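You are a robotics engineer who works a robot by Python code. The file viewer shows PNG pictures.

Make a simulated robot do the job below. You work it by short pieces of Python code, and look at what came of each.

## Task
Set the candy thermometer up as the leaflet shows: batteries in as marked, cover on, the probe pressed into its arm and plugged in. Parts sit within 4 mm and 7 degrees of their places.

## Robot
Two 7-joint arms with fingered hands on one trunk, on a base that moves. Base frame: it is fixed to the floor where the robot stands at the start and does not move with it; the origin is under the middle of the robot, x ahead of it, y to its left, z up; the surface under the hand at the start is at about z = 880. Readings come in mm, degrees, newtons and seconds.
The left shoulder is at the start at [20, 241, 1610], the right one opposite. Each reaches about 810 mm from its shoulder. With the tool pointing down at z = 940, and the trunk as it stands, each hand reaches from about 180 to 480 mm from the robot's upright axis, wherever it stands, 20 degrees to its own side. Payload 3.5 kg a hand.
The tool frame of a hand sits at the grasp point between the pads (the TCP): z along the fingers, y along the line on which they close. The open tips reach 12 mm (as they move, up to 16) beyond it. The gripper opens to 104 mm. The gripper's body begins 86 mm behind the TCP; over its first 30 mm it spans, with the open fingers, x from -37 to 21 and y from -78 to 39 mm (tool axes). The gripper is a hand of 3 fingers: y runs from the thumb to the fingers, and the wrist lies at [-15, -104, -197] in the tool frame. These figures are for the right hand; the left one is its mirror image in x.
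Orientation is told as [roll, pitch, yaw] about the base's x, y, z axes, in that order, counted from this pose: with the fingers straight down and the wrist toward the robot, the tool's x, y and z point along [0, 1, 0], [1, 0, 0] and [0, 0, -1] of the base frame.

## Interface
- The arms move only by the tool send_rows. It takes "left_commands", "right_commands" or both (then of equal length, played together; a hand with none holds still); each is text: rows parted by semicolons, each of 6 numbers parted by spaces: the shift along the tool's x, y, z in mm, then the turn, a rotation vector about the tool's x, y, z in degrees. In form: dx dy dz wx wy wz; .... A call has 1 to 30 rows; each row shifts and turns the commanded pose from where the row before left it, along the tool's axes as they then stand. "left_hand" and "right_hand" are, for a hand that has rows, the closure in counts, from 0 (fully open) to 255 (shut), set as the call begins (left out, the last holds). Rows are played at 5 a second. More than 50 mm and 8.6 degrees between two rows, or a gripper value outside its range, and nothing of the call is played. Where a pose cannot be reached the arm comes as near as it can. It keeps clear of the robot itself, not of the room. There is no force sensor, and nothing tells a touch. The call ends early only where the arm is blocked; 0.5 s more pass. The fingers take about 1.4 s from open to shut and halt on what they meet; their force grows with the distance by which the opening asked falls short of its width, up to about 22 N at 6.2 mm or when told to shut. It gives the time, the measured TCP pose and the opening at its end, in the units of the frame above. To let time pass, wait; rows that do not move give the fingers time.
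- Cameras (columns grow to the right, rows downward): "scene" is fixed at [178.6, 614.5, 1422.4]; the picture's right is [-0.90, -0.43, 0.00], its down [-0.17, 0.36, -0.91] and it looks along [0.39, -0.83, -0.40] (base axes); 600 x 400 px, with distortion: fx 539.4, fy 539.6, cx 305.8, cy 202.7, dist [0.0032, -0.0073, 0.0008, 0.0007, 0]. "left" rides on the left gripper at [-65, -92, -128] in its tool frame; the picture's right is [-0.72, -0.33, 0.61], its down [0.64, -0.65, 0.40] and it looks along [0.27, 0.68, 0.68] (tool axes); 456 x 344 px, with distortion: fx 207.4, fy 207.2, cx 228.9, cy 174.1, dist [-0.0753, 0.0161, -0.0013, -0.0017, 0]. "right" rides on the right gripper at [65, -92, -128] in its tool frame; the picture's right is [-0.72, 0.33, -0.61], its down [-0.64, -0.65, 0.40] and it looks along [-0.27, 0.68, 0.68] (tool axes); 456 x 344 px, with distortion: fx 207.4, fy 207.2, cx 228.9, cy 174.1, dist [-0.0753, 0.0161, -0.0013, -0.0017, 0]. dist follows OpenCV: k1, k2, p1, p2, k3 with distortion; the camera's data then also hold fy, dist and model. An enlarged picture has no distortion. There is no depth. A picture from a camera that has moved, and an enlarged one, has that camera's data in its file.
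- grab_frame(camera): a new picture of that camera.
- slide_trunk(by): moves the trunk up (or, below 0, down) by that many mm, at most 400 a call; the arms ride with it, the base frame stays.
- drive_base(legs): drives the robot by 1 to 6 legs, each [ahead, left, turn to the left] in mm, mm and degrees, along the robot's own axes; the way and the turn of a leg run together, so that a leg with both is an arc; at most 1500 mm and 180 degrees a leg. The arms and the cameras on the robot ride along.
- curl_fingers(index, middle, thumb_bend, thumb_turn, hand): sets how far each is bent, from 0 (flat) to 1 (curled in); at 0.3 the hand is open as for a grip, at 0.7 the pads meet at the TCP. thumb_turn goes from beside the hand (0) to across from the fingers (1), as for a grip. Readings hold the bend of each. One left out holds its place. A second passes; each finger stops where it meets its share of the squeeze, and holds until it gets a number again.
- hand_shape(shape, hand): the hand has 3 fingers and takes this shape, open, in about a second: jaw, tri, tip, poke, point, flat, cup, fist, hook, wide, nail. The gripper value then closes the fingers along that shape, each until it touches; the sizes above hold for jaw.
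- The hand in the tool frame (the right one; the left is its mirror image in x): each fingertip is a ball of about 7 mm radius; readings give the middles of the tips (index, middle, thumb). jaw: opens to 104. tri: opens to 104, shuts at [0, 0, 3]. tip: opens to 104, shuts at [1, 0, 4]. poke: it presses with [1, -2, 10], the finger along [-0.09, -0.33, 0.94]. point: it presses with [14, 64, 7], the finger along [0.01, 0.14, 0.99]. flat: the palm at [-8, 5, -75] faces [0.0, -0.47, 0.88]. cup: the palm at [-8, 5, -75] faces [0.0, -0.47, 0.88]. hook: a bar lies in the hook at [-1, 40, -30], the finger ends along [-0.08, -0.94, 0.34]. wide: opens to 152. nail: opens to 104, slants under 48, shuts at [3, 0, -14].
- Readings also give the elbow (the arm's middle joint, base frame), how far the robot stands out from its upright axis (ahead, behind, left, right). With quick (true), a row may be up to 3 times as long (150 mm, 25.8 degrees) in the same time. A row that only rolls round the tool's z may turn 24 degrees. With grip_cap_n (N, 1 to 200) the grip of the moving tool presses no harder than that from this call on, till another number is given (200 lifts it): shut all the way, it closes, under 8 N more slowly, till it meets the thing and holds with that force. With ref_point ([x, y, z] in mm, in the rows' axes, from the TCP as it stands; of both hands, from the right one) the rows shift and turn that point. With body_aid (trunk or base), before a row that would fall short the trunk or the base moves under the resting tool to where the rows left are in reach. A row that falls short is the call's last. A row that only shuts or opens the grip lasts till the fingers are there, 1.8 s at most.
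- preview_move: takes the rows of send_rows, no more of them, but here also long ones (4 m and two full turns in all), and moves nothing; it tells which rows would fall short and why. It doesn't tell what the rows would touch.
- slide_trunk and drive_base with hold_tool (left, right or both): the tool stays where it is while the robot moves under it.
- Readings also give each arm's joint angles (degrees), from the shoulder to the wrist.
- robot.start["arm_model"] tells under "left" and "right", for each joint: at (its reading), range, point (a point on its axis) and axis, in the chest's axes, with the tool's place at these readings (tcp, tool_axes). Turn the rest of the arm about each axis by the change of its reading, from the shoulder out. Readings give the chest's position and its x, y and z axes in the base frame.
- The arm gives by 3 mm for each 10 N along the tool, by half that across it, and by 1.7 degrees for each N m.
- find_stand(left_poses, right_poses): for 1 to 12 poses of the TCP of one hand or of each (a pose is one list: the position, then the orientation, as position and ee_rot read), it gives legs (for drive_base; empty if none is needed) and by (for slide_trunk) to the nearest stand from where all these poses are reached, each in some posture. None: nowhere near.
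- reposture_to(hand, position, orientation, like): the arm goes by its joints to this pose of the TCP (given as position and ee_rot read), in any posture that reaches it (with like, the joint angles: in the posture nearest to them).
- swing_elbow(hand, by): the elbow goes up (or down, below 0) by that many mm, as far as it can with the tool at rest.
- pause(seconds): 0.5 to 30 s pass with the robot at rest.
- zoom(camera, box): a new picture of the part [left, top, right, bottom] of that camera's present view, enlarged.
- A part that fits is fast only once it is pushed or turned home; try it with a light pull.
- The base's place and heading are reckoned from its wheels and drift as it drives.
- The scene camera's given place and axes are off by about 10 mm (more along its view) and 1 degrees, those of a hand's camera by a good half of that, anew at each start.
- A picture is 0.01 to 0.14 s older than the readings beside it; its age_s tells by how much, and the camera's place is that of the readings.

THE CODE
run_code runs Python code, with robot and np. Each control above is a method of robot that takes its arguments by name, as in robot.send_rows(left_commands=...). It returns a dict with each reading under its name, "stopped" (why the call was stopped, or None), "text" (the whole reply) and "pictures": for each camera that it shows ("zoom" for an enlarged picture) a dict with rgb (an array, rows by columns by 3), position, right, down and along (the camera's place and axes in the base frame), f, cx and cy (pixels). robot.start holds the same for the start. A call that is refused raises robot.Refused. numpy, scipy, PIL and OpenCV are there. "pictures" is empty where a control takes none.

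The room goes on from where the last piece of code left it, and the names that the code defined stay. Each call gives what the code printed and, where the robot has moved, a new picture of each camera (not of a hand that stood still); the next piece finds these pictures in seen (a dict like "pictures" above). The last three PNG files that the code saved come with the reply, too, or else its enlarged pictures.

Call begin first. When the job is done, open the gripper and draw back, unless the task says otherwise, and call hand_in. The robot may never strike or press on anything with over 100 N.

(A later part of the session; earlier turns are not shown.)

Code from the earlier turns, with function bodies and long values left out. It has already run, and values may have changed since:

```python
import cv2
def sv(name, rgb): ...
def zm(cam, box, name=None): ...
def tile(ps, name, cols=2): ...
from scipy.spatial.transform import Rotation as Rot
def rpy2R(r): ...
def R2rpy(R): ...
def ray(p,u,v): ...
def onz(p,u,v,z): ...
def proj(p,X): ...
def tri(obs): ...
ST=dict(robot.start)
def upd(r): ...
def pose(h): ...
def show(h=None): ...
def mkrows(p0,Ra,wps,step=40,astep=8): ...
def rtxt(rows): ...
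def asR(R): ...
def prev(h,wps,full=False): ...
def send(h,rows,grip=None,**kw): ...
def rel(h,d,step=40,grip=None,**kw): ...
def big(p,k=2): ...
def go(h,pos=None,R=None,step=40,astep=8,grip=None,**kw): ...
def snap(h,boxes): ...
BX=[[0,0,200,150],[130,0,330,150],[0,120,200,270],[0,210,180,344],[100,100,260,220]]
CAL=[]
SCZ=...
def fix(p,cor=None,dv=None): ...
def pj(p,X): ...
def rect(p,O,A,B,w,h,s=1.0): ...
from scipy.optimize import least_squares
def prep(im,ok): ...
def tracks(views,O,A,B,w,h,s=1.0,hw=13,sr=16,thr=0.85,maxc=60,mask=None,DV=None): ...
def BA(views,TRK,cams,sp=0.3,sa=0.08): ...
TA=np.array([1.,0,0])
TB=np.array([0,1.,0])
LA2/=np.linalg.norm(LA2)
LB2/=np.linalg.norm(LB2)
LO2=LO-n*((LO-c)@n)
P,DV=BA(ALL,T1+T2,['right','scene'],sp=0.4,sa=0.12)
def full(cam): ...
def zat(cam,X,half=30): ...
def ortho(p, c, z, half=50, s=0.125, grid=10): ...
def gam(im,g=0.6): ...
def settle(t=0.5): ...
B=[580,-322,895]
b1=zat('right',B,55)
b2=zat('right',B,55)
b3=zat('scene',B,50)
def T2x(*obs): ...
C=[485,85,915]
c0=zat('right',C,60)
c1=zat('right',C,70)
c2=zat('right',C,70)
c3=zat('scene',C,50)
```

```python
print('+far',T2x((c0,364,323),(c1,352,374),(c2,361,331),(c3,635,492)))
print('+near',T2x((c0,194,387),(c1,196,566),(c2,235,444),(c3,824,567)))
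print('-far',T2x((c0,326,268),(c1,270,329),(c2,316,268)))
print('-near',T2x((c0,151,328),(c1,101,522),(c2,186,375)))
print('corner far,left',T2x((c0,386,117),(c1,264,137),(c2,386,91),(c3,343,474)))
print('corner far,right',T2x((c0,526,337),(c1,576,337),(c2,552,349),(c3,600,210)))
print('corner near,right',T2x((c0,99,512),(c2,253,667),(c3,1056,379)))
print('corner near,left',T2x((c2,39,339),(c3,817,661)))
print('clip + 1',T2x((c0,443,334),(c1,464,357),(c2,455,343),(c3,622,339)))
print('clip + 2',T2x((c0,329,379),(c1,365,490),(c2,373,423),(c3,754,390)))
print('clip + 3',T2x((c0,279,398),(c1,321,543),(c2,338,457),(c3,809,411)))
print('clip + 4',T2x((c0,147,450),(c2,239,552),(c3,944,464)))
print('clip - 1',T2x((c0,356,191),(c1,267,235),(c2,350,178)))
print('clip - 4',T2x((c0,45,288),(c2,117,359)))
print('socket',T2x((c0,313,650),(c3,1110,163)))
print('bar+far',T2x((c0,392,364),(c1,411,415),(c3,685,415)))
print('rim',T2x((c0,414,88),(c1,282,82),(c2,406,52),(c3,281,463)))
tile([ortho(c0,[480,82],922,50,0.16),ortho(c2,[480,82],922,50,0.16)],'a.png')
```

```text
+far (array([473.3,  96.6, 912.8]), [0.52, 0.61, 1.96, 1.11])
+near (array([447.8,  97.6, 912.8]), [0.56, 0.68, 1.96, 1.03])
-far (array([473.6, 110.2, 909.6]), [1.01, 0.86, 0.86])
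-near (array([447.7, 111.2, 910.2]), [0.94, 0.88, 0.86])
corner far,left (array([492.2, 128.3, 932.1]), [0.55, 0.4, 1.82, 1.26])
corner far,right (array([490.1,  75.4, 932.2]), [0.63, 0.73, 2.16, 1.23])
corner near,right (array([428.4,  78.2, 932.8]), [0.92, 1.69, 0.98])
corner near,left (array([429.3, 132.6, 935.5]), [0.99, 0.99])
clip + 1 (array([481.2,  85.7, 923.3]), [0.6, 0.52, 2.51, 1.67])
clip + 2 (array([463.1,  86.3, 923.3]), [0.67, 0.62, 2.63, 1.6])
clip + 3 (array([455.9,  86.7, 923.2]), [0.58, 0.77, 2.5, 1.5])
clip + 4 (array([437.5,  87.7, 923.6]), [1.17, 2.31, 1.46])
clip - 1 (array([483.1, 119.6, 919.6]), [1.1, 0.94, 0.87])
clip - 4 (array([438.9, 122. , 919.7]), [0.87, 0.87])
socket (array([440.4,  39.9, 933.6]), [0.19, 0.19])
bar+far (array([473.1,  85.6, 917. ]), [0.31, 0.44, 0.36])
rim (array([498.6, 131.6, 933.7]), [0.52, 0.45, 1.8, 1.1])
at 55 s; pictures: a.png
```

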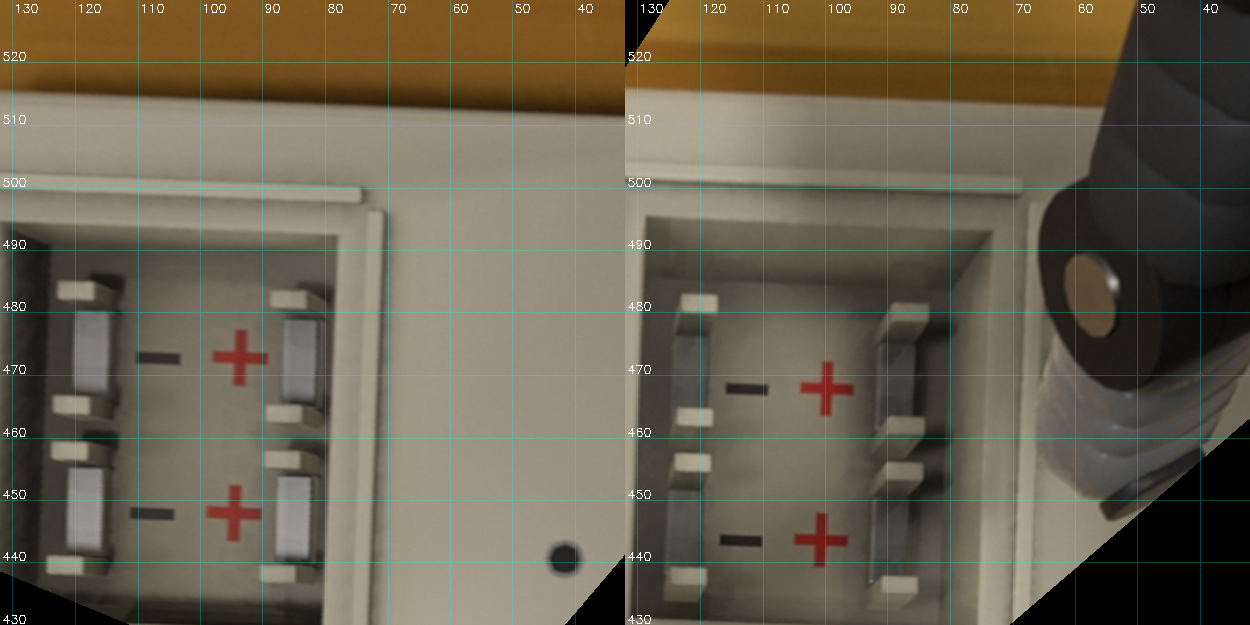

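```python
print(c2['position'],c2['age_s'])
for i in range(3):
    settle(1.0); print(ST['t'],ST['right_position'],ST['right_ee_rot'],ST['chest position'],ST['robot x, y, heading'])
c2b=zat('right',C,70); print(c2b['position'],c2b['cx'],c2b['cy'],c2['cx'],c2['cy'])
g1=cv2.cvtColor(np.asarray(c2['rgb']),cv2.COLOR_RGB2GRAY).astype(np.float32);g2=cv2.cvtColor(np.asarray(c2b['rgb']),cv2.COLOR_RGB2GRAY).astype(np.float32)
print(cv2.phaseCorrelate(g1[:250,:220],g2[:250,:220]))
print('+far',T2x((c0,364,323),(c1,352,374),(c3,635,492)))
print('+near',T2x((c0,194,387),(c1,196,566),(c3,824,567)))
print('corner far,left',T2x((c0,386,117),(c1,264,137),(c3,343,474)))
```

```text
[ 385.13  147.34 1135.37] 0.047
55.8 [489.4, 107.4, 1009.3] [0.0, -0.1, 19.8] [118.9, 49.4, 1289.2] [93.2, 47.4, 0.2]
56.8 [489.4, 107.4, 1009.3] [0.0, -0.1, 19.8] [118.9, 49.4, 1289.2] [93.2, 47.4, 0.2]
57.8 [489.4, 107.4, 1009.3] [0.0, -0.1, 19.8] [118.9, 49.4, 1289.2] [93.2, 47.4, 0.2]
[ 385.23  147.34 1135.37] 355.7 -115.9 355.7 -115.9
((0.2960358157920382, 0.042176817178855686), 1.0208470526801214)
+far (array([473.8,  96.2, 913.6]), [0.06, 0.29, 0.35])
+near (array([448.4,  97.2, 913.5]), [0.04, 0.27, 0.3])
corner far,left (array([492.6, 128.1, 932.9]), [0.12, 0.51, 0.56])
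at 58 s; pictures: scene, 176_zoom.png
```

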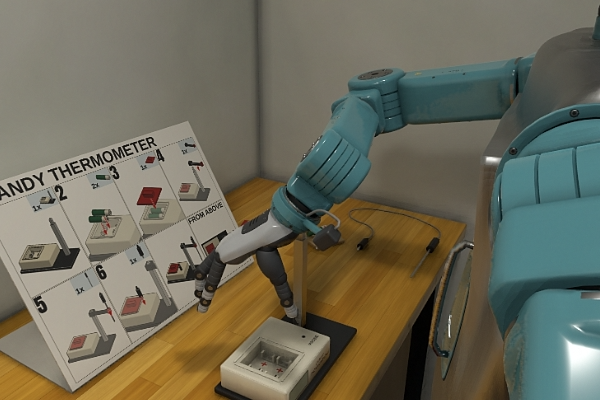

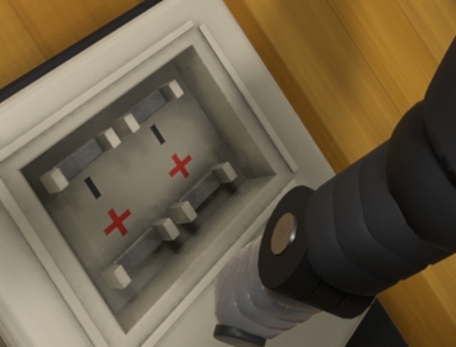

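```python
BX2=BX+[[280,0,456,133]]
def addview():
    c=snap('right',BX2)
    for z in c: z['view']=len(CAL)
    CAL.append(c); print(len(CAL)-1,ST['right_position'],ST['right_ee_rot'],ST['right_joint angles'])
addview()
for p,o in [([490,110,1000],[0,0,0]),([470,100,1030],[0,0,-15]),([530,90,1010],[0,0,10]),([520,120,1000],[0,0,40]),([490,110,1010],[0,0,20])]:
    go('right',p,o); addview()
SCZ2=[dict(zm('scene',b),cam='scene',view=-1) for b in [[215,315,335,400]]]
ALL=[z for c in CAL for z in c]+SCZ+SCZ2
T1=tracks(ALL,LO2,LA2,LB2,430,305,sr=8,DV=DV)
TO=np.array([340,-520,882.])
T2=tracks(ALL,TO,TA,TB,420,900,sr=6,thr=0.8,hw=15,DV=DV)
T3=tracks(ALL,np.array([400,10,933.]),TA,TB,260,300,s=0.5,sr=10,thr=0.85,hw=11,DV=DV)
print(len(T1),len(T2),len(T3))
P,DV=BA(ALL,T1+T2+T3,['right','scene'],sp=1.0,sa=0.2)
for v in DV: print(v,DV[v])
```

```text
10 [489.4, 107.4, 1009.3] [0.0, -0.1, 19.8] [82.2, 10.9, -95.4, 113.6, 39.4, -84.6, 86.5]
11 [489.3, 111.5, 1000.6] [-0.3, 0.0, 0.0] [79.9, 3.4, -94.7, 108.2, 38.9, -98.9, 102.7]
12 [469.7, 99.7, 1029.5] [-0.2, 0.2, -14.8] [84.3, -0.4, -93.4, 109.6, 48.2, -110.5, 119.4]
13 [530.3, 91.4, 1010.1] [0.0, -0.1, 10.0] [88.2, 10.9, -98.9, 107.6, 43.9, -82.5, 93.0]
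14 [520.9, 118.4, 1001.7] [0.4, -0.1, 39.9] [89.2, 14.0, -101.2, 105.8, 48.0, -59.7, 65.9]
15 [490.7, 109.4, 1008.3] [-0.3, -0.2, 20.1] [88.6, 9.7, -100.2, 113.4, 42.9, -80.9, 90.6]
180 96 40
obs 2728 median px 0.09 90% 0.29
right [4.61 8.05 0.15 0.13 0.09 0.04] +- [0.63 0.6  1.46 0.11 0.08 0.09]
scene [-13.35  -1.15   3.42  -0.42   1.05   0.63] +- [1.44 1.41 1.89 0.07 0.11 0.08]
0 [-0.75 -0.43 -0.59  0.    0.1   0.01]
1 [ 0.32 -0.38  0.85  0.07 -0.05 -0.1 ]
2 [ 0.42 -0.06 -1.44 -0.03  0.09  0.03]
3 [-0.76  0.27 -0.1   0.02  0.03  0.  ]
4 [ 0.29 -0.27 -0.15  0.05  0.11 -0.05]
5 [ 0.52 -0.21  0.22 -0.09 -0.12 -0.04]
6 [-0.24  0.52  0.27 -0.03 -0.1  -0.04]
7 [-0.25 -0.38 -0.25 -0.05  0.04 -0.01]
8 [ 0.29  0.74 -0.49  0.03 -0.04  0.03]
9 [-0.41  0.17  0.7  -0.04 -0.07  0.02]
10 [ 1.18 -0.81  1.36 -0.06  0.03 -0.06]
11 [ 1.39 -0.09 -0.09  0.03 -0.09  0.09]
12 [-0.86  0.84  0.01 -0.03 -0.02  0.07]
13 [-0.28  0.42 -0.53 -0.01  0.01  0.08]
14 [-0.9  -0.54 -0.07 -0.06  0.02 -0.05]
15 [ 0.18  0.23  0.27 -0.05  0.05  0.02]
at 66 s; pictures: scene, 223_zoom.png, 224_zoom.png, 225_zoom.png
```

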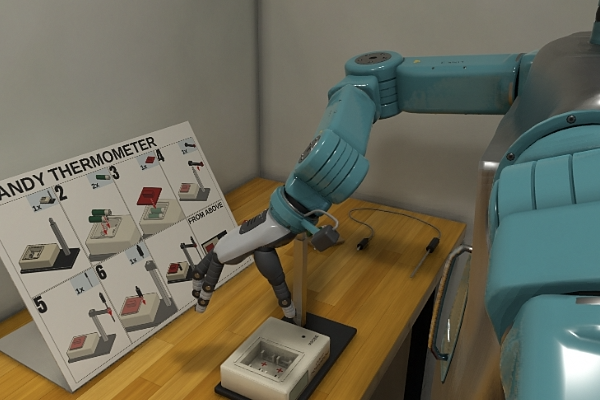

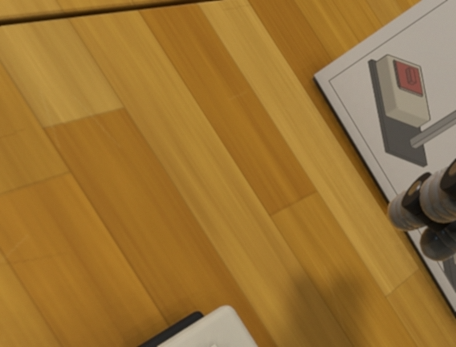

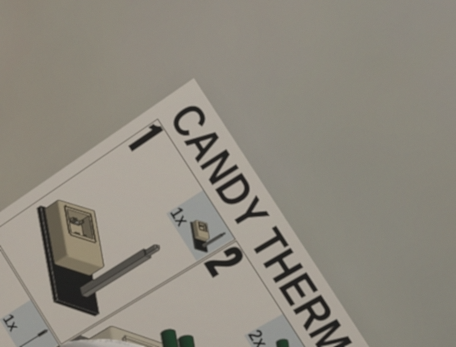

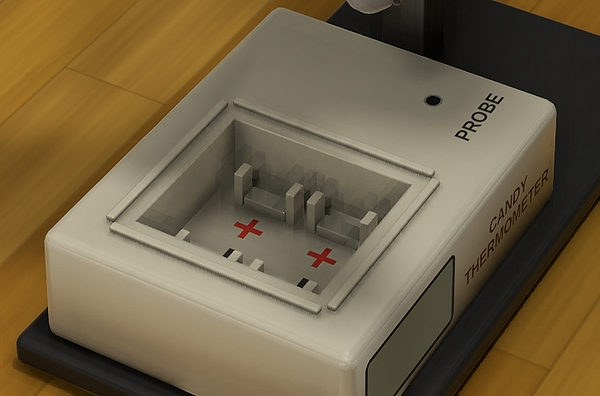

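```python
def patch(p,X,A,B,hw,s):
    im,ok=rect(p,X-hw*s*(A+B),A,B,2*hw+1,2*hw+1,s); return im,ok
def pprep(im):
    g=cv2.cvtColor(im,cv2.COLOR_RGB2GRAY).astype(np.float32)
    b=cv2.GaussianBlur(g,(0,0),7); return cv2.GaussianBlur((g-b)/(b+5),(0,0),1.0)
FA=[fix(z,dv=DV.get(z['view'])) for z in ALL]
MAP=[]
for k,(X0,ob) in enumerate(T1+T2+T3):
    kind=0 if k<len(T1) else (1 if k<len(T1)+len(T2) else 2)
    A,B_=(LA2,LB2) if kind==0 else (TA,TB); s=0.5 if kind==2 else 1.0; X=P[k]
    if kind==1 and abs(X[2]-882)>2.5: continue
    if kind==2 and not(abs(X[2]-933)<3 or abs(X[2]-913)<2): continue
    good=[(j,u) for j,u in ob if np.linalg.norm(pj(FA[j],X)[0]-u)<0.5]
    if len(set(ALL[j]['view'] for j,_ in good))<3 or len(good)<0.7*len(ob): continue
    n_=np.cross(A,B_); best=None
    for j,u in good:
        d=X-FA[j]['position']; sc_=FA[j]['f']/np.linalg.norm(d)*abs(d@n_)/np.linalg.norm(d)
        im,ok=patch(FA[j],X,A,B_,20,s)
        if ok.all() and (best is None or sc_>best[0]): best=(sc_,pprep(im)[8:-8,8:-8])
    if best: MAP.append(dict(X=X,A=A,B=B_,s=s,T=best[1],kind=kind))
print([sum(m['kind']==k for m in MAP) for k in range(3)])
def peak(C,thr):
    _,mx,_,(a,b)=cv2.minMaxLoc(C)
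    if mx<thr or a==0 or b==0 or a==C.shape[1]-1 or b==C.shape[0]-1: return None
    Hs=np.array([[C[b,a-1]-2*mx+C[b,a+1],(C[b+1,a+1]+C[b-1,a-1]-C[b+1,a-1]-C[b-1,a+1])/4],[0,C[b-1,a]-2*mx+C[b+1,a]]]);Hs[1,0]=Hs[0,1]
    if np.linalg.eigvalsh(Hs).max()>-0.012: return None
    return np.array([a,b])-np.linalg.solve(Hs,[(C[b,a+1]-C[b,a-1])/2,(C[b+1,a]-C[b-1,a])/2])
def locate(zs,kinds=(0,1),sr=8,quiet=False,sp=0.7,sa=0.1):
    obs=[]
    for z in zs:
        f=fix(z); H,W=f['rgb'].shape[:2]
        for m in MAP:
            if m['kind'] not in kinds or (m['X']-f['position'])@f['along']<30: continue
            u,v=pj(f,m['X'])[0]
            if not(10<u<W-10 and 10<v<H-10): continue
            im,ok=patch(f,m['X'],m['A'],m['B'],12+sr,m['s'])
            if not ok.all(): continue
            d=peak(cv2.matchTemplate(pprep(im),m['T'],cv2.TM_CCOEFF_NORMED),0.8)
            if d is None: continue
            d=(d-sr)*m['s']; obs.append((z,m['X'],pj(f,m['X']+d[0]*m['A']+d[1]*m['B'])[0]))
    def res(x):
        fs={id(z):fix(z,dv=x) for z in zs}
        return np.r_[np.array([pj(fs[id(z)],X)[0]-u for z,X,u in obs]).ravel()/0.3,x/[sp,sp,sp,sa,sa,sa]]
    s=least_squares(res,np.zeros(6),loss='soft_l1',f_scale=2); s=least_squares(res,s.x,loss='cauchy',f_scale=2)
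    sd=np.sqrt(np.diag(np.linalg.inv(s.jac.T@s.jac)))
    z=zs[0]; o=fix(z)['position']; dR=Rot.from_rotvec(np.radians(s.x[3:])).as_matrix()
    tp=o+s.x[:3]+dR@(z['tp']-o); tR=dR@z['tR']
    if not quiet: print('locate n',len(obs),'med px',np.round(np.median(np.abs(s.fun[:-6]))*0.3,2) if obs else None,'dv',s.x,'sd',sd[:3],'-> tool',tp,R2rpy(tR))
    return s.x,tp,tR
for v in (10,13,15): locate(CAL[v]); print('   BA',DV[v])
```

```text
[180, 47, 16]
locate n 77 med px 0.08 dv [ 1.14 -0.98  1.08 -0.03 -0.   -0.03] sd [0.1 0.2 0.2] -> tool [ 490.52  106.3  1010.4 ] [-0.03 -0.09 19.77]
   BA [ 1.18 -0.81  1.36 -0.06  0.03 -0.06]
locate n 94 med px 0.06 dv [-0.26  0.35 -0.55  0.    0.01  0.08] sd [0.08 0.16 0.15] -> tool [ 530.09   91.9  1009.53] [ 0.   -0.09 10.08]
   BA [-0.28  0.42 -0.53 -0.01  0.01  0.08]
locate n 77 med px 0.08 dv [ 0.09  0.3  -0.   -0.04  0.02  0.01] sd [0.09 0.19 0.19] -> tool [ 490.75  109.62 1008.29] [-0.33 -0.17 20.11]
   BA [ 0.18  0.23  0.27 -0.05  0.05  0.02]
at 66 s; pictures: none, as the robot has not moved
```

```python
def best_view(v,X):
    c=[fix(z,dv=DV[v]) for z in CAL[v]]
    return min(c,key=lambda f:np.abs((pj(f,np.array(X,float))[0]-[228,172])/[228,172]).max())
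Cc=[460,103,920]
tile([ortho(best_view(v,Cc),Cc,z,45,0.2) for z in (933,913.3) for v in (12,13,14)],'a.png',3)
```

```text
at 66 s; pictures: a.png
```

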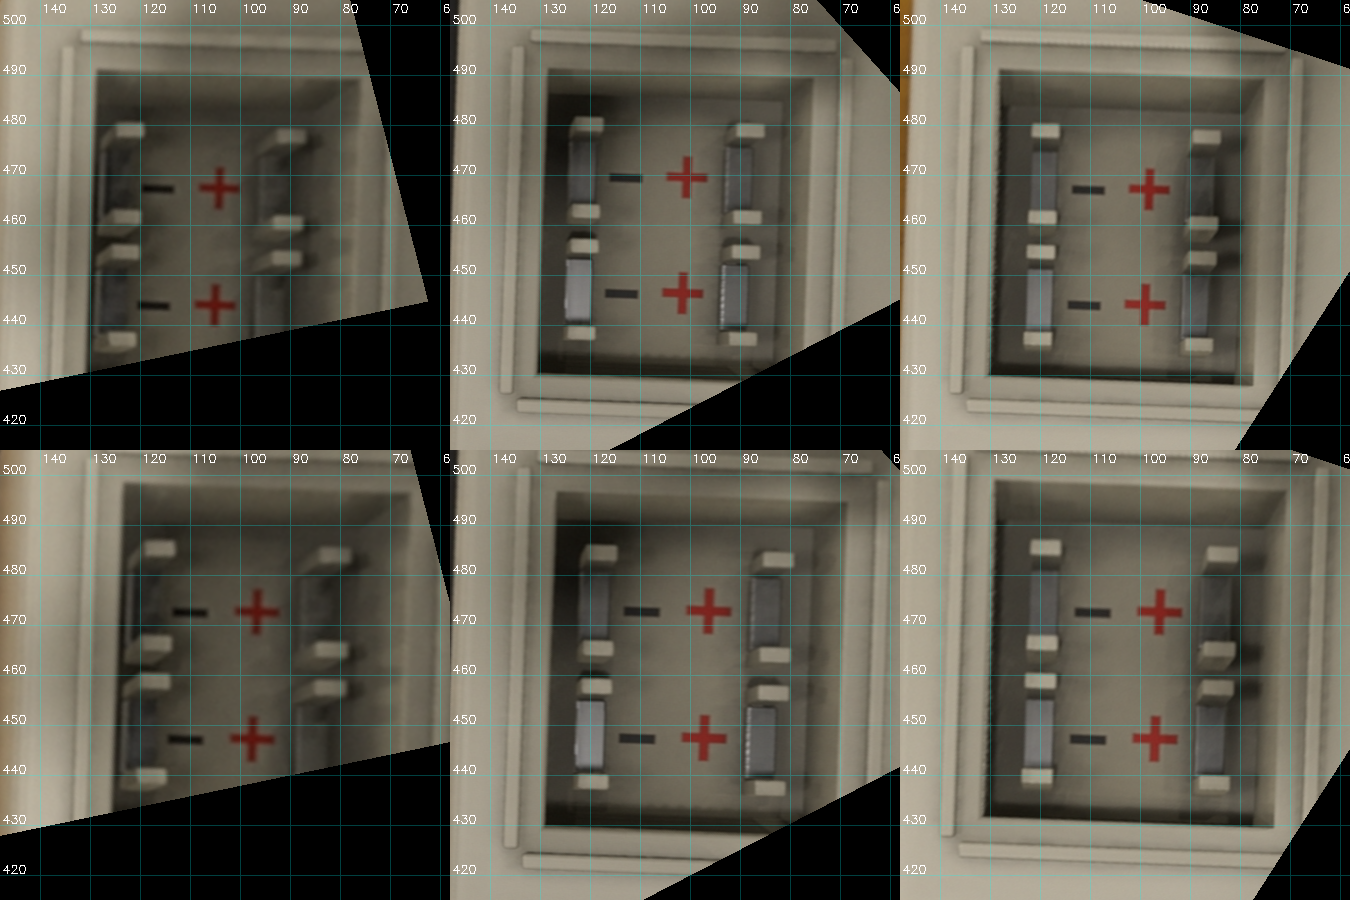

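```python
AM=robot.start['arm_model']
def fk(h,q,pts=False):
    m=AM[h]; Rm=np.eye(3); t=np.zeros(3); Pj=[]
    for i in range(7):
        a=np.array(m['axis'][i]); p=np.array(m['point'][i]); Pj.append(Rm@p+t)
        Ri=Rot.from_rotvec(a/np.linalg.norm(a)*np.radians(q[i]-m['at'][i])).as_matrix()
        t=t+Rm@(p-Ri@p); Rm=Rm@Ri
    Cx=np.array(ST['chest axes']).T; cp=np.array(ST['chest position'])
    pos=cp+Cx@(Rm@np.array(m['tcp'])+t); R=Cx@Rm@np.array(m['tool_axes']).T
    if pts: return pos,R,np.array([cp+Cx@p for p in Pj])
    return pos,R
def ik(h,pos,R,q0=None,n=6,seed=0):
    R=asR(R); rg=np.array(AM[h]['range']); rng=np.random.default_rng(seed); out=[]
    mid=rg.mean(1); half=(rg[:,1]-rg[:,0])/2
    for k in range(n):
        s=np.array(ST[h+'_joint angles'] if q0 is None else q0,float) if k==0 else rng.uniform(mid-0.7*half,mid+0.7*half)
        def f(q):
            p,Rq=fk(h,q); return np.r_[p-pos,5*np.degrees(Rot.from_matrix(Rq.T@R).as_rotvec()),2*((q-mid)/half)**3]
        r=least_squares(f,np.clip(s,rg[:,0]+1,rg[:,1]-1),bounds=(rg[:,0],rg[:,1]),max_nfev=60)
        out.append((np.linalg.norm(r.fun[:6]).round(1),r.cost,r.x.round(0)))
    out.sort(key=lambda o:o[1]); return out
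print(fk('right',ST['right_joint angles'])[0],ST['right_position'])
for name,pos,yaws in [('cradleA',[563,-325,900],[-30,150]),('box',[460,103,940],[-2,178]),('table',[520,-200,893],[-100,-80,-60,90,110,130,150])]:
    for y in yaws:
        o=ik('right',np.array(pos),[0,0,y],n=4)[0]; print(name,y,o[0],o[2],fk('right',o[2],True)[2][3].round())
```

```text
[ 491.48  108.97 1009.66] [490.7, 109.4, 1008.3]
cradleA -30 0.0 [ 46.  64. -68. 109.  26. -69.  86.] [ 255. -450. 1175.]
cradleA 150 0.1 [ 76.  30. -99.  25. -65. 102.  24.] [ 402. -316. 1194.]
box -2 0.0 [  77.    2. -105.  109.   35.  -97.  114.] [ 428. -173. 1188.]
box 178 0.0 [  81.   -9. -100.   54.  -63.   92.   63.] [ 426. -115. 1213.]
table -100 0.0 [  81.   30. -110.   94.   69. -102.  170.] [ 407. -318. 1212.]
table -80 0.0 [  77.   35. -106.  103.   54. -103.  155.] [ 391. -341. 1199.]
table -60 0.0 [  69.   41.  -98.  111.   37. -102.  136.] [ 363. -367. 1176.]
table 90 0.1 [ 52.  55. -67.  89. 103. -61. -72.] [ 294. -422. 1162.]
table 110 0.0 [ 64.  50. -82.  80. -67.  69.  88.] [ 331. -403. 1179.]
table 130 0.0 [ 71.  44. -90.  72. -64.  79.  70.] [ 360. -379. 1191.]
table 150 0.0 [ 77.  37. -99.  66. -64.  87.  54.] [ 387. -349. 1204.]
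at 66 s; pictures: none, as the robot has not moved
```

```python
go('right',[510,100,1140],[0,0,20]); go('right',[510,-200,1140],[0,0,20]); go('right',[480,-210,1000],[0,0,20])
def grip(h,c,n=1,**kw):
    r=upd(robot.send_rows(**{h+'_commands':'; '.join(['0 0 0 0 0 0']*n),h+'_hand':int(c)},**kw)); print(c,ST[h+'_gripper_width'],ST[h+'_fingertips'],ST[h+'_bend']); return r
ims=[]
for c in (150,190,220):
    grip('right',c)
ims.append(zat('scene',[480,-210,1020],50))
r=upd(robot.hand_shape(shape='nail',hand='right')); grip('right',190); grip('right',220)
ims.append(zat('scene',[480,-210,1020],50))
r=upd(robot.hand_shape(shape='tip',hand='right')); grip('right',220)
ims.append(zat('scene',[480,-210,1020],50))
r=upd(robot.hand_shape(shape='poke',hand='right')); print(ST['right_fingertips'])
ims.append(zat('scene',[480,-210,1020],50))
tile(ims,'a.png')
r=upd(robot.hand_shape(shape='jaw',hand='right')); grip('right',220)
```

```text
off by [-3.  -2.7  0.7] 0.1
off by [3.4 4.8 0.4] 0.4
150 42.3 [[6.1, 28.4, 4.1], [-11.5, 29.6, 4.3], [-0.4, -28.8, 2.9]] [0.54, 0.53, 0.53, 1.0]
190 23.9 [[6.1, 19.2, 3.9], [-11.5, 20.3, 3.6], [-0.3, -19.7, 3.5]] [0.6, 0.6, 0.61, 1.0]
220 14.0 [[6.1, 13.7, 3.9], [-10.7, 14.1, 3.3], [-0.4, -13.7, 3.2]] [0.65, 0.65, 0.65, 1.0]
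190 26.4 [[2.3, 21.0, -13.1], [-9.4, -3.0, -46.6], [1.9, -21.8, -14.9]] [0.71, 0.93, 0.5, 1.0]
220 13.7 [[2.6, 14.0, -14.1], [-9.4, -3.0, -46.6], [3.9, -14.7, -15.7]] [0.73, 0.93, 0.5, 1.0]
220 15.0 [[0.5, 10.4, 3.1], [-8.5, -2.9, -48.3], [-0.4, -13.2, 1.9]] [0.69, 0.93, 0.64, 1.0]
[[0.0, 13.0, 5.5], [-10.0, -2.6, -41.9], [36.2, 40.3, -30.6]]
220 11.9 [[-1.2, 36.1, 2.8], [-11.4, 15.2, 4.3], [16.7, 45.1, -34.8]] [0.48, 0.64, 0.93, 0.0]
at 90 s; pictures: scene, right, a.png
```

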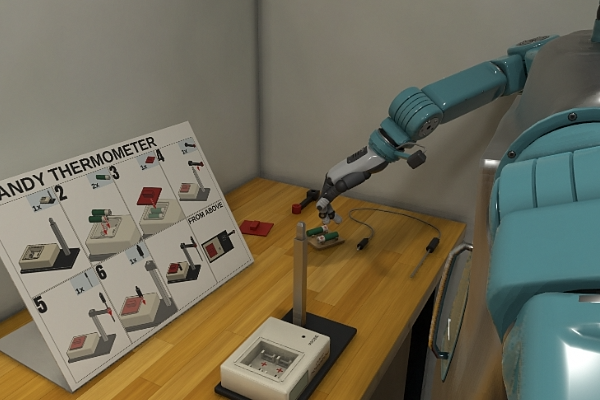

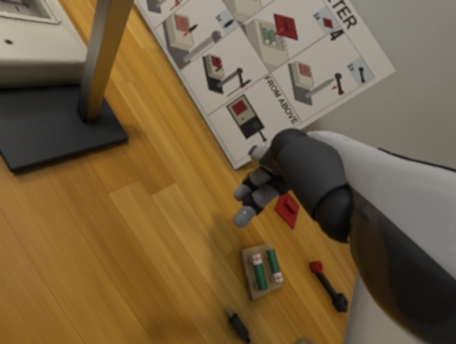

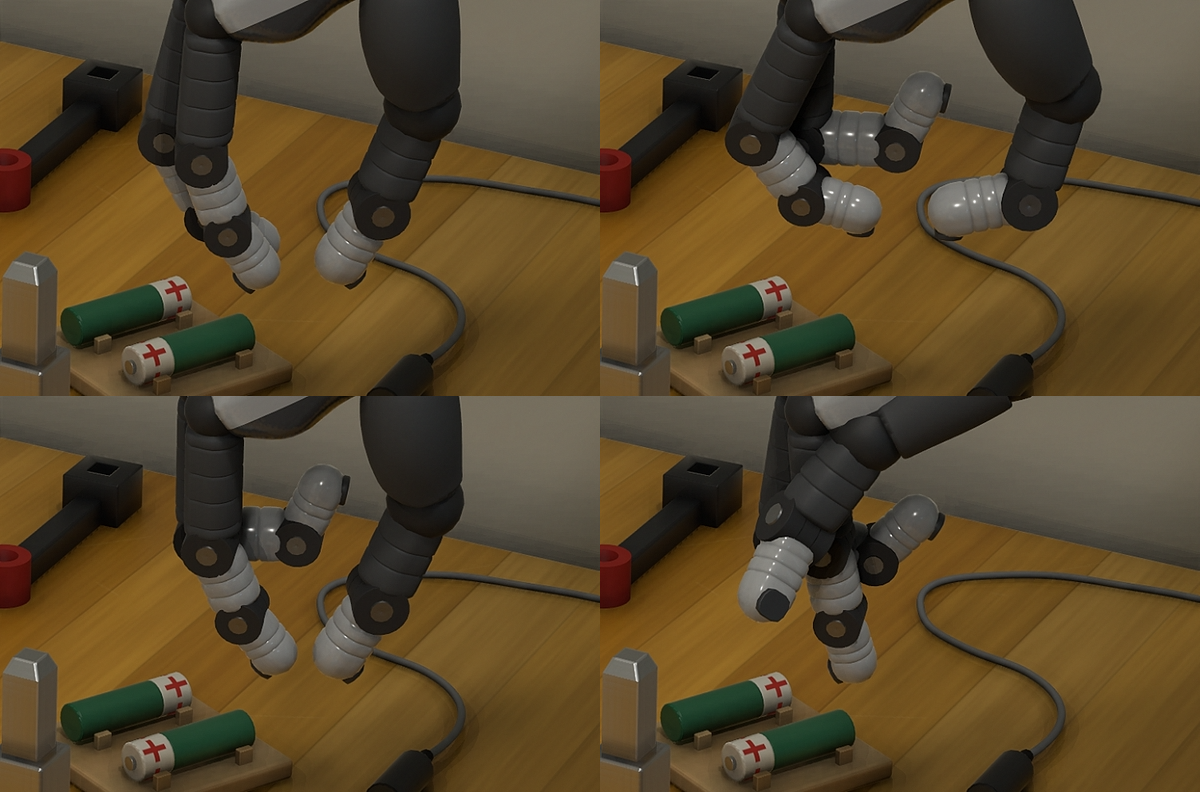

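```python
grip('right',0); r=upd(robot.hand_shape(shape='jaw',hand='right')); print(ST['right_fingertips'],ST['right_bend'])
grip('right',0); grip('right',195)
```

```text
0 45.7 [[-2.4, 63.9, -0.4], [-13.0, 59.3, 4.6], [12.8, 44.8, -40.7]] [0.26, 0.3, 1.0, 0.0]
[[-2.4, 63.9, -0.4], [-13.0, 59.3, 4.6], [12.8, 44.8, -40.7]] [0.26, 0.3, 1.0, 0.0]
0 45.7 [[-3.0, 64.0, -0.8], [-13.0, 59.3, 4.6], [11.9, 45.3, -40.2]] [0.26, 0.3, 1.0, 0.0]
195 16.8 [[-0.3, 40.2, 2.1], [-11.6, 22.7, 3.7], [13.3, 45.0, -37.3]] [0.45, 0.58, 1.0, 0.0]
at 100 s; pictures: scene, right
```

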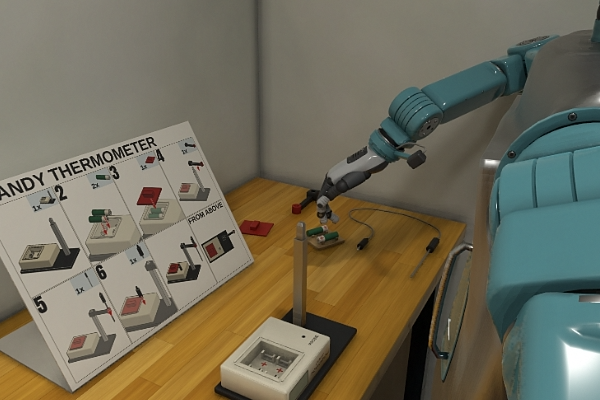

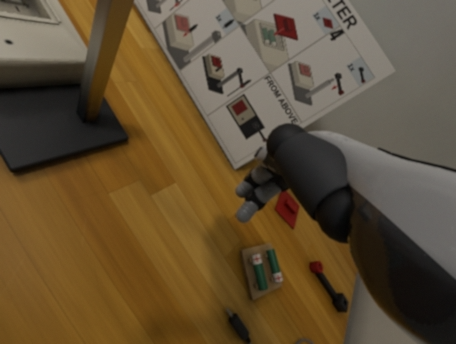

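```python
def curl(h='right',**k):
    r=upd(robot.curl_fingers(hand=h,**k)); print(k,ST[h+'_fingertips'],ST[h+'_bend']); return r
curl(index=0.7,thumb_bend=0.0,thumb_turn=0.0)
curl(thumb_bend=0.0,thumb_turn=0.0)
curl(thumb_bend=0.1,thumb_turn=1.0)
curl(index=0.3,middle=0.3,thumb_bend=0.3,thumb_turn=1.0)
```

```text
{'index': 0.7, 'thumb_bend': 0.0, 'thumb_turn': 0.0} [[5.8, 9.8, 5.6], [-10.4, 18.4, 4.6], [97.3, -14.9, -49.4]] [0.67, 0.6, 0.34, 0.15]
{'thumb_bend': 0.0, 'thumb_turn': 0.0} [[5.8, 6.8, 3.7], [-10.4, 18.4, 4.6], [106.8, -45.9, -90.2]] [0.7, 0.6, 0.0, 0.04]
{'thumb_bend': 0.1, 'thumb_turn': 1.0} [[5.8, 6.8, 3.7], [-10.4, 18.4, 4.6], [90.9, -61.4, -47.1]] [0.7, 0.6, 0.13, 0.3]
{'index': 0.3, 'middle': 0.3, 'thumb_bend': 0.3, 'thumb_turn': 1.0} [[5.5, 54.5, 3.5], [-11.4, 58.9, 4.5], [42.0, -60.4, -5.2]] [0.34, 0.3, 0.34, 0.71]
at 107 s; pictures: scene, right
```

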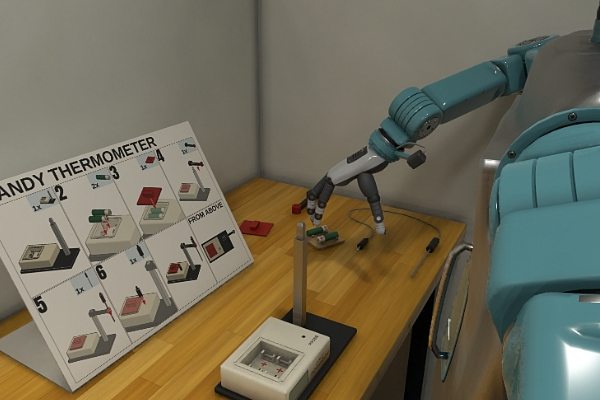

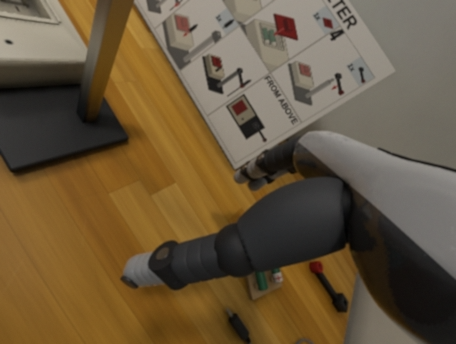

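```python
settle(1.0); r=upd(robot.hand_shape(shape='jaw',hand='right')); grip('right',0); grip('right',195)
CMD={h:pose(h) for h in ('left','right')}
def send(h,rows,grip=None,**kw):
    r=None
    for i in range(0,len(rows),30):
        a={h+'_commands':rtxt(rows[i:i+30])}
        if grip is not None: a[h+'_hand']=int(grip)
        r=upd(robot.send_rows(**a,**kw))
        p,R=CMD[h]
        for w in rows[i:i+30]:
            p=p+R@np.array(w[:3]); R=R@Rot.from_rotvec(np.radians(w[3:])).as_matrix()
        CMD[h]=(p,R)
        bad=[l for l in r['text'].split('\n') if 'reach' in l or 'short' in l or 'block' in l]
        if r.get('stopped') or bad:
            print(bad); CMD[h]=pose(h); r['bad']=True; break
    return r
def path(h,wps,step=40,astep=8,grip=None,**kw):
    p,Ra=CMD[h]; W=[]; pp,RR=p,Ra
    for a,b in wps:
        pp=pp if a is None else np.array(a,float); RR=RR if b is None else asR(b); W.append((pp,RR))
    r=send(h,mkrows(p,Ra,W,step,astep),grip,**kw)
    p,Ra=pose(h); e=np.linalg.norm(p-pp); ea=np.degrees(Rot.from_matrix(Ra.T@RR).magnitude())
    if e>5 or ea>1.5: print('off by',p-pp,round(ea,1))
    return r
def go(h,pos=None,R=None,step=40,astep=8,grip=None,**kw): return path(h,[(pos,R)],step,astep,grip,**kw)
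def rel(h,d,step=40,grip=None,**kw): return go(h,CMD[h][0]+np.array(d,float),None,step,8,grip,**kw)
def prev(h,wps):
    p,R=CMD[h]; rows=mkrows(p,R,[(a,asR(b)) for a,b in wps],step=60,astep=15)
    r=robot.preview_move(**{h+'_commands':rtxt(rows[:30])}); print(len(rows),r['text'].split('\n')[0]); return 'every row' in r['text']
LOC={}
def loc(h='right',kinds=(0,1),setcmd=True,boxes=None,**k):
    zs=snap(h,boxes or BX2); dv,tp,tR=locate(zs,kinds,**k); LOC[h]=dict(dv=dv,tp=tp,tR=tR,zs=zs)
    print('   true-cmd',tp-CMD[h][0],np.degrees(Rot.from_matrix(tR@CMD[h][1].T).as_rotvec()))
    if setcmd: CMD[h]=(tp,tR)
    return tp,tR
def zl(X,half=40,h='right'):
    # zoom with the located pose (hand must not have moved since loc)
    f=full(h); u,v=pj(fix(f),np.array(X,float))[0]; H,W=f['rgb'].shape[:2]; hv=half*H/W
    u=np.clip(u,half,W-half); v=np.clip(v,hv,H-hv)
    z=dict(zm(h,[round(u-half),round(v-hv),round(u+half),round(v+hv)])); z['cam']=h; z['tp'],z['tR']=f['tp'],f['tR']
    return fix(z,dv=LOC[h]['dv'])
loc()
go('right',[594,-340,960],[0,0,-30.2]); settle(); loc()
bb1=zl([590,-340,896],60); bb2=zat('scene',[585,-335,896],50)
tile([ortho(bb1,[590,-338],895.5,40,0.125)],'a.png',1)
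```

```text
0 98.8 [[6.0, 58.6, 3.4], [-11.4, 58.9, 4.5], [-0.2, -59.3, 2.2]] [0.31, 0.3, 0.33, 0.97]
195 21.9 [[5.4, 18.6, 4.4], [-11.2, 19.2, 4.1], [-0.9, -18.6, 3.1]] [0.61, 0.61, 0.62, 1.0]
locate n 130 med px 0.08 dv [ 0.79 -0.26  0.87 -0.04 -0.07  0.03] sd [0.09 0.08 0.25] -> tool [ 478.98 -210.2  1003.13] [-0.57  0.15 20.13]
   true-cmd [ 0.98 -0.2   1.03] [-0.04 -0.07  0.03]
locate n 13 med px 0.12 dv [ 0.44  0.23 -0.82 -0.13 -0.07 -0.01] sd [0.3  0.31 0.25] -> tool [ 592.68 -340.87  955.96] [  0.23   0.27 -30.21]
   true-cmd [-1.32 -0.87 -4.04] [ 0.33  0.12 -0.01]
at 114 s; pictures: scene, right, a.png
```

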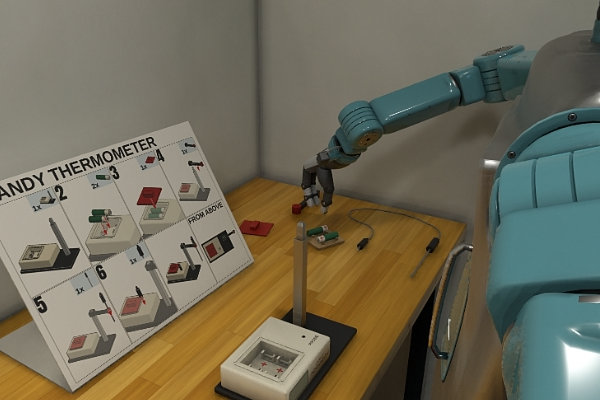

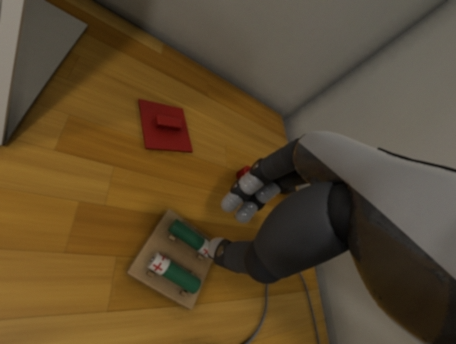

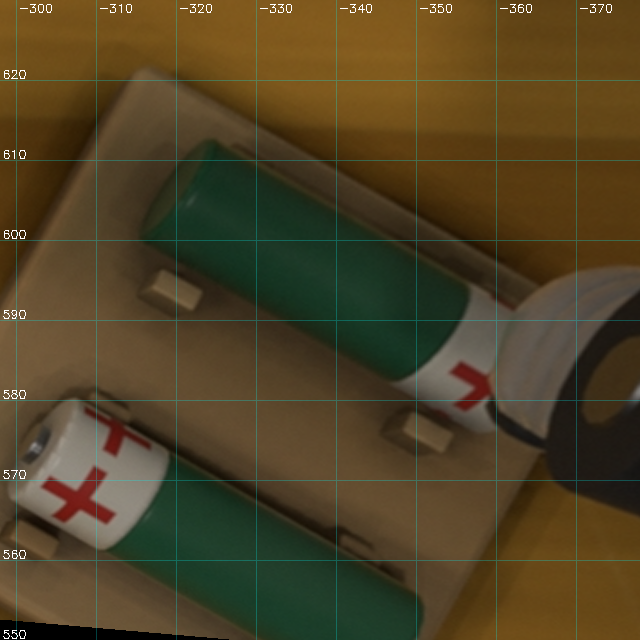

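```python
from scipy.ndimage import map_coordinates
def unit(v): v=np.array(v,float); return v/np.linalg.norm(v)
def hv(yaw,el=0): return np.array([np.cos(np.radians(el))*np.cos(np.radians(yaw)),np.cos(np.radians(el))*np.sin(np.radians(yaw)),np.sin(np.radians(el))])
def cyl(c,a,r,s0,s1,o,rings=(),n=16,ends=(1,1)):
    # contour points (P,T,visible) of a cylinder seen from o
    d=o-c; d=d-a*(d@a); D=np.linalg.norm(d); e1=d/D; e2=np.cross(a,e1); ph=np.arccos(min(1,r/D))
    P=[];T=[];V=[]
    for sg in(1,-1):
        for s in np.linspace(s0+1,s1-1,n): P.append(c+s*a+r*(np.cos(ph)*e1+sg*np.sin(ph)*e2)); T.append(a); V.append(True)
    for s,sg in ([(s0,-1)] if ends[0] else [])+([(s1,1)] if ends[1] else [])+[(x,0) for x in rings]:
        face=sg*((o-c-s*a)@a)>0
        for t in np.linspace(-np.pi,np.pi,20,endpoint=False):
            P.append(c+s*a+r*(np.cos(t)*e1+np.sin(t)*e2)); T.append(-np.sin(t)*e1+np.cos(t)*e2); V.append(abs(t)>ph if face else abs(t)<ph)
    return np.array(P),np.array(T),np.array(V)
def cat(*ms): return tuple(np.concatenate([m[i] for m in ms]) for i in range(3))
def draw(v,model,x,k=2,g=0.7):
    im=gam(big(v,k),g).copy(); P,T,V=model(x,v['position']); uv=(pj(v,P[V])+.5)*k-.5
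    for u in uv:
        if np.all(np.abs(u)<5000): cv2.circle(im,(int(u[0]*8),int(u[1]*8)),12,(255,0,255),-1,cv2.LINE_AA,3)
    return im
def efit(model,x0,views,sig,ranges=(2.0,1.2,0.7,0.5),thr=2.0,free_shift=0.0,quiet=False):
    x0=np.array(x0,float); x=x0.copy(); sig=np.array(sig,float); nx=len(x)
    IM=[cv2.GaussianBlur(gam(v['rgb'],0.6).astype(np.float32),(0,0),0.8) for v in views]
    sh=np.zeros(2*len(views))
    for rg in ranges:
        M=[]
        for k,(v,im) in enumerate(zip(views,IM)):
            P,T,V=model(x,v['position']); mmpx=np.mean((P-v['position'])@v['along'])/v['f']
            u=pj(v,P); t=pj(v,P+0.1*T)-u; t/=np.linalg.norm(t,axis=1)[:,None]+1e-9; nrm=np.c_[-t[:,1],t[:,0]]; u=u+sh[2*k:2*k+2]/mmpx
            ss=np.arange(-rg/mmpx-1,rg/mmpx+1.01,0.25)
            G=0
            for off in(-1.5,0,1.5):
                q=u[:,None]+off*t[:,None]+ss[None,:,None]*nrm[:,None]
                G=G+np.stack([map_coordinates(im[...,c],[q[...,1],q[...,0]],order=1,mode='nearest') for c in range(3)],-1)/3
            g=np.linalg.norm(G[:,4:]-G[:,:-4],axis=2); s2=ss[2:-2]
            b=np.argmax(g*(1-0.3*(s2/s2.max())**2),1); H,W=im.shape[:2]
            ok=V&(g[np.arange(len(b)),b]>thr)&(b>0)&(b<len(s2)-1)&(u[:,0]>3)&(u[:,0]<W-3)&(u[:,1]>3)&(u[:,1]<H-3)
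            M.append((ok,u+s2[b][:,None]*nrm,nrm,mmpx))
        def res(y):
            r=[(((pj(v,model(y[:nx],v['position'])[0])+y[nx+2*k:nx+2*k+2]/mm-q)*nr).sum(1)*mm)[ok]/0.15 for k,(v,(ok,q,nr,mm)) in enumerate(zip(views,M))]
            return np.concatenate(r+[(y[:nx]-x0)/sig,y[nx:]/max(free_shift,1e-3)])
        s=least_squares(res,np.r_[x,sh],loss='cauchy' if rg<1.5 else 'soft_l1',f_scale=1.5); x=s.x[:nx]; sh=s.x[nx:]
    if not quiet: print('fit',x,'n',[int(m[0].sum()) for m in M],'med mm',np.round(np.median(np.abs(s.fun[:-len(s.x)]))*0.15,2),('shift',sh) if free_shift else '')
    return x
def batt(x,o):
    L,r=(x[5],x[6]) if len(x)>5 else (BLEN,BRAD)
    return cyl(np.array(x[:3]),hv(x[3],x[4]),r,-L/2,L/2,o,rings=[L/2-12])
b1f=b1;b2f=b2
xB=efit(batt,[594.7,-342,895.5,-120.2,0,48,7],[bb1,bb2,b1],[3,3,3,3,0.3,2,0.5],free_shift=0.05)
xA=efit(batt,[563,-325,895.5,59.8,0,48,7],[bb1,bb2,b1],[3,3,3,3,0.3,2,0.5],free_shift=0.05)
both=lambda x,o: cat(batt(xA,o),batt(xB,o))
sv('a.png',draw(bb1,both,0)); sv('b.png',draw(bb2,both,0))
```

```text
fit [ 594.41 -340.42  895.9  -119.71    0.21   47.77    7.12] n [59, 59, 53] med mm 0.12 ('shift', array([ 0.02, -0.01,  0.1 ,  0.03,  1.58, -0.09]))
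fit [ 562.04 -324.4   895.8    60.44    0.7    47.76    7.18] n [48, 57, 49] med mm 0.1 ('shift', array([ 0.03,  0.02,  0.01,  0.01,  1.68, -0.05]))
at 114 s; pictures: a.png, b.png
```

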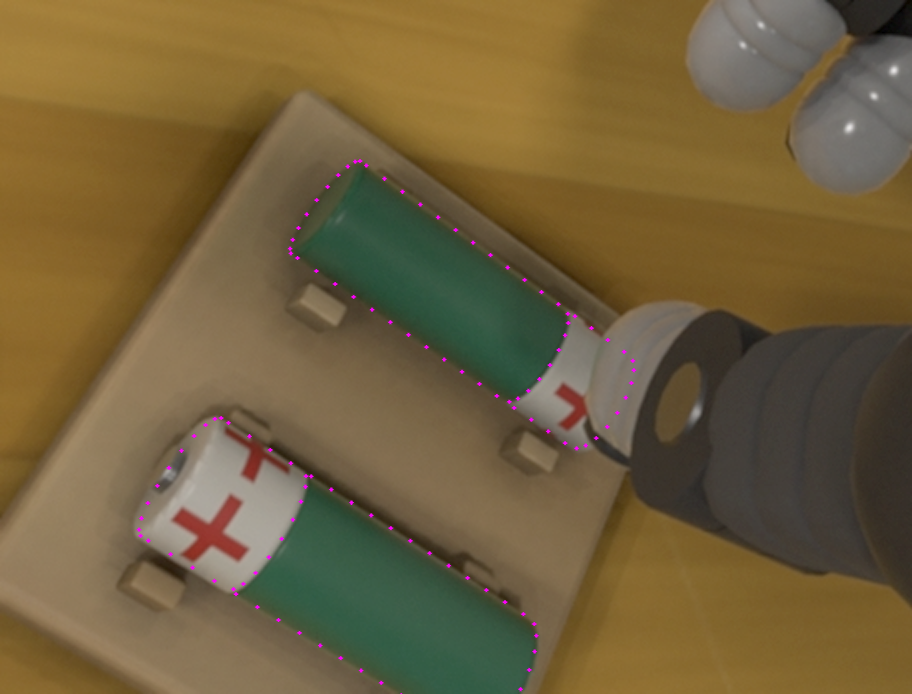

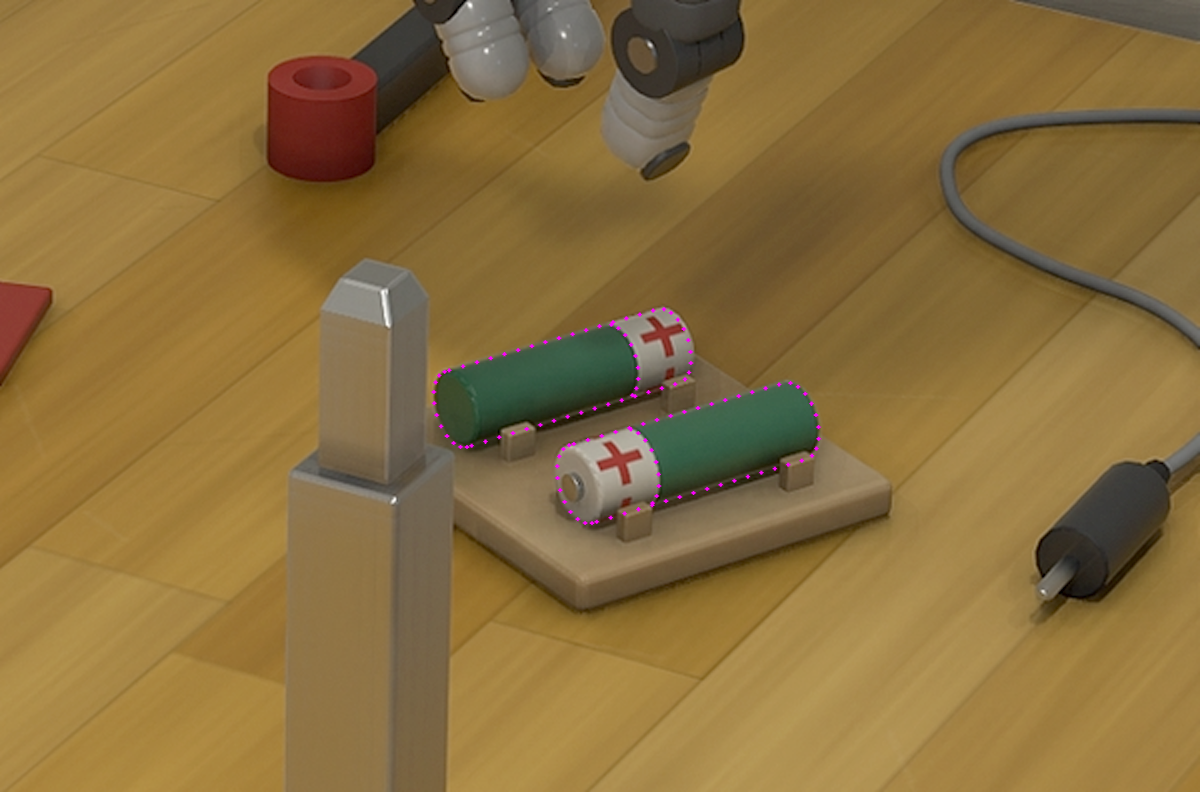

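```python
BLEN,BRAD=47.8,7.1
def sph(c,r,o,n=24):
    d=unit(o-c); e1=unit(np.cross(d,[0.3,0.1,1])); e2=np.cross(d,e1); t=np.linspace(0,2*np.pi,n,endpoint=False)[:,None]
    return c+r*(np.cos(t)*e1+np.sin(t)*e2),-np.sin(t)*e1+np.cos(t)*e2,np.ones(n,bool)
def tips(h='right'):
    tp,tR=LOC[h]['tp'],LOC[h]['tR']; F=np.array(ST[h+'_fingertips'])
    return lambda x,o: cat(*[sph(tp+tR@f,7,o) for f in F])
Rg=rpy2R([0,0,-29.7]); gB=np.array([594.4,-340.4,895.9])+Rg@[2.5,0,0]
go('right',gB+[0,0,25],Rg); settle(); loc()
v1=zl(LOC['right']['tp'],50); v2=zat('scene',LOC['right']['tp']-[0,0,10],35)
sv('a.png',draw(v1,tips(),0)); sv('b.png',draw(v2,tips(),0)); print(gB,ST['right_fingertips'])
```

```text
locate n 10 med px 0.1 dv [ 1.08  0.81  0.52 -0.05 -0.14  0.07] sd [0.33 0.23 0.41] -> tool [ 597.   -338.55  921.4 ] [ -0.07  -0.14 -29.63]
   true-cmd [ 1.36 -0.32  0.5 ] [-0.14 -0.09  0.07]
[ 595.64 -338.23  895.9 ] [[5.4, 18.6, 4.4], [-11.2, 19.2, 4.1], [-0.1, -19.9, 3.1]]
at 116 s; pictures: scene, right, a.png, b.png
```

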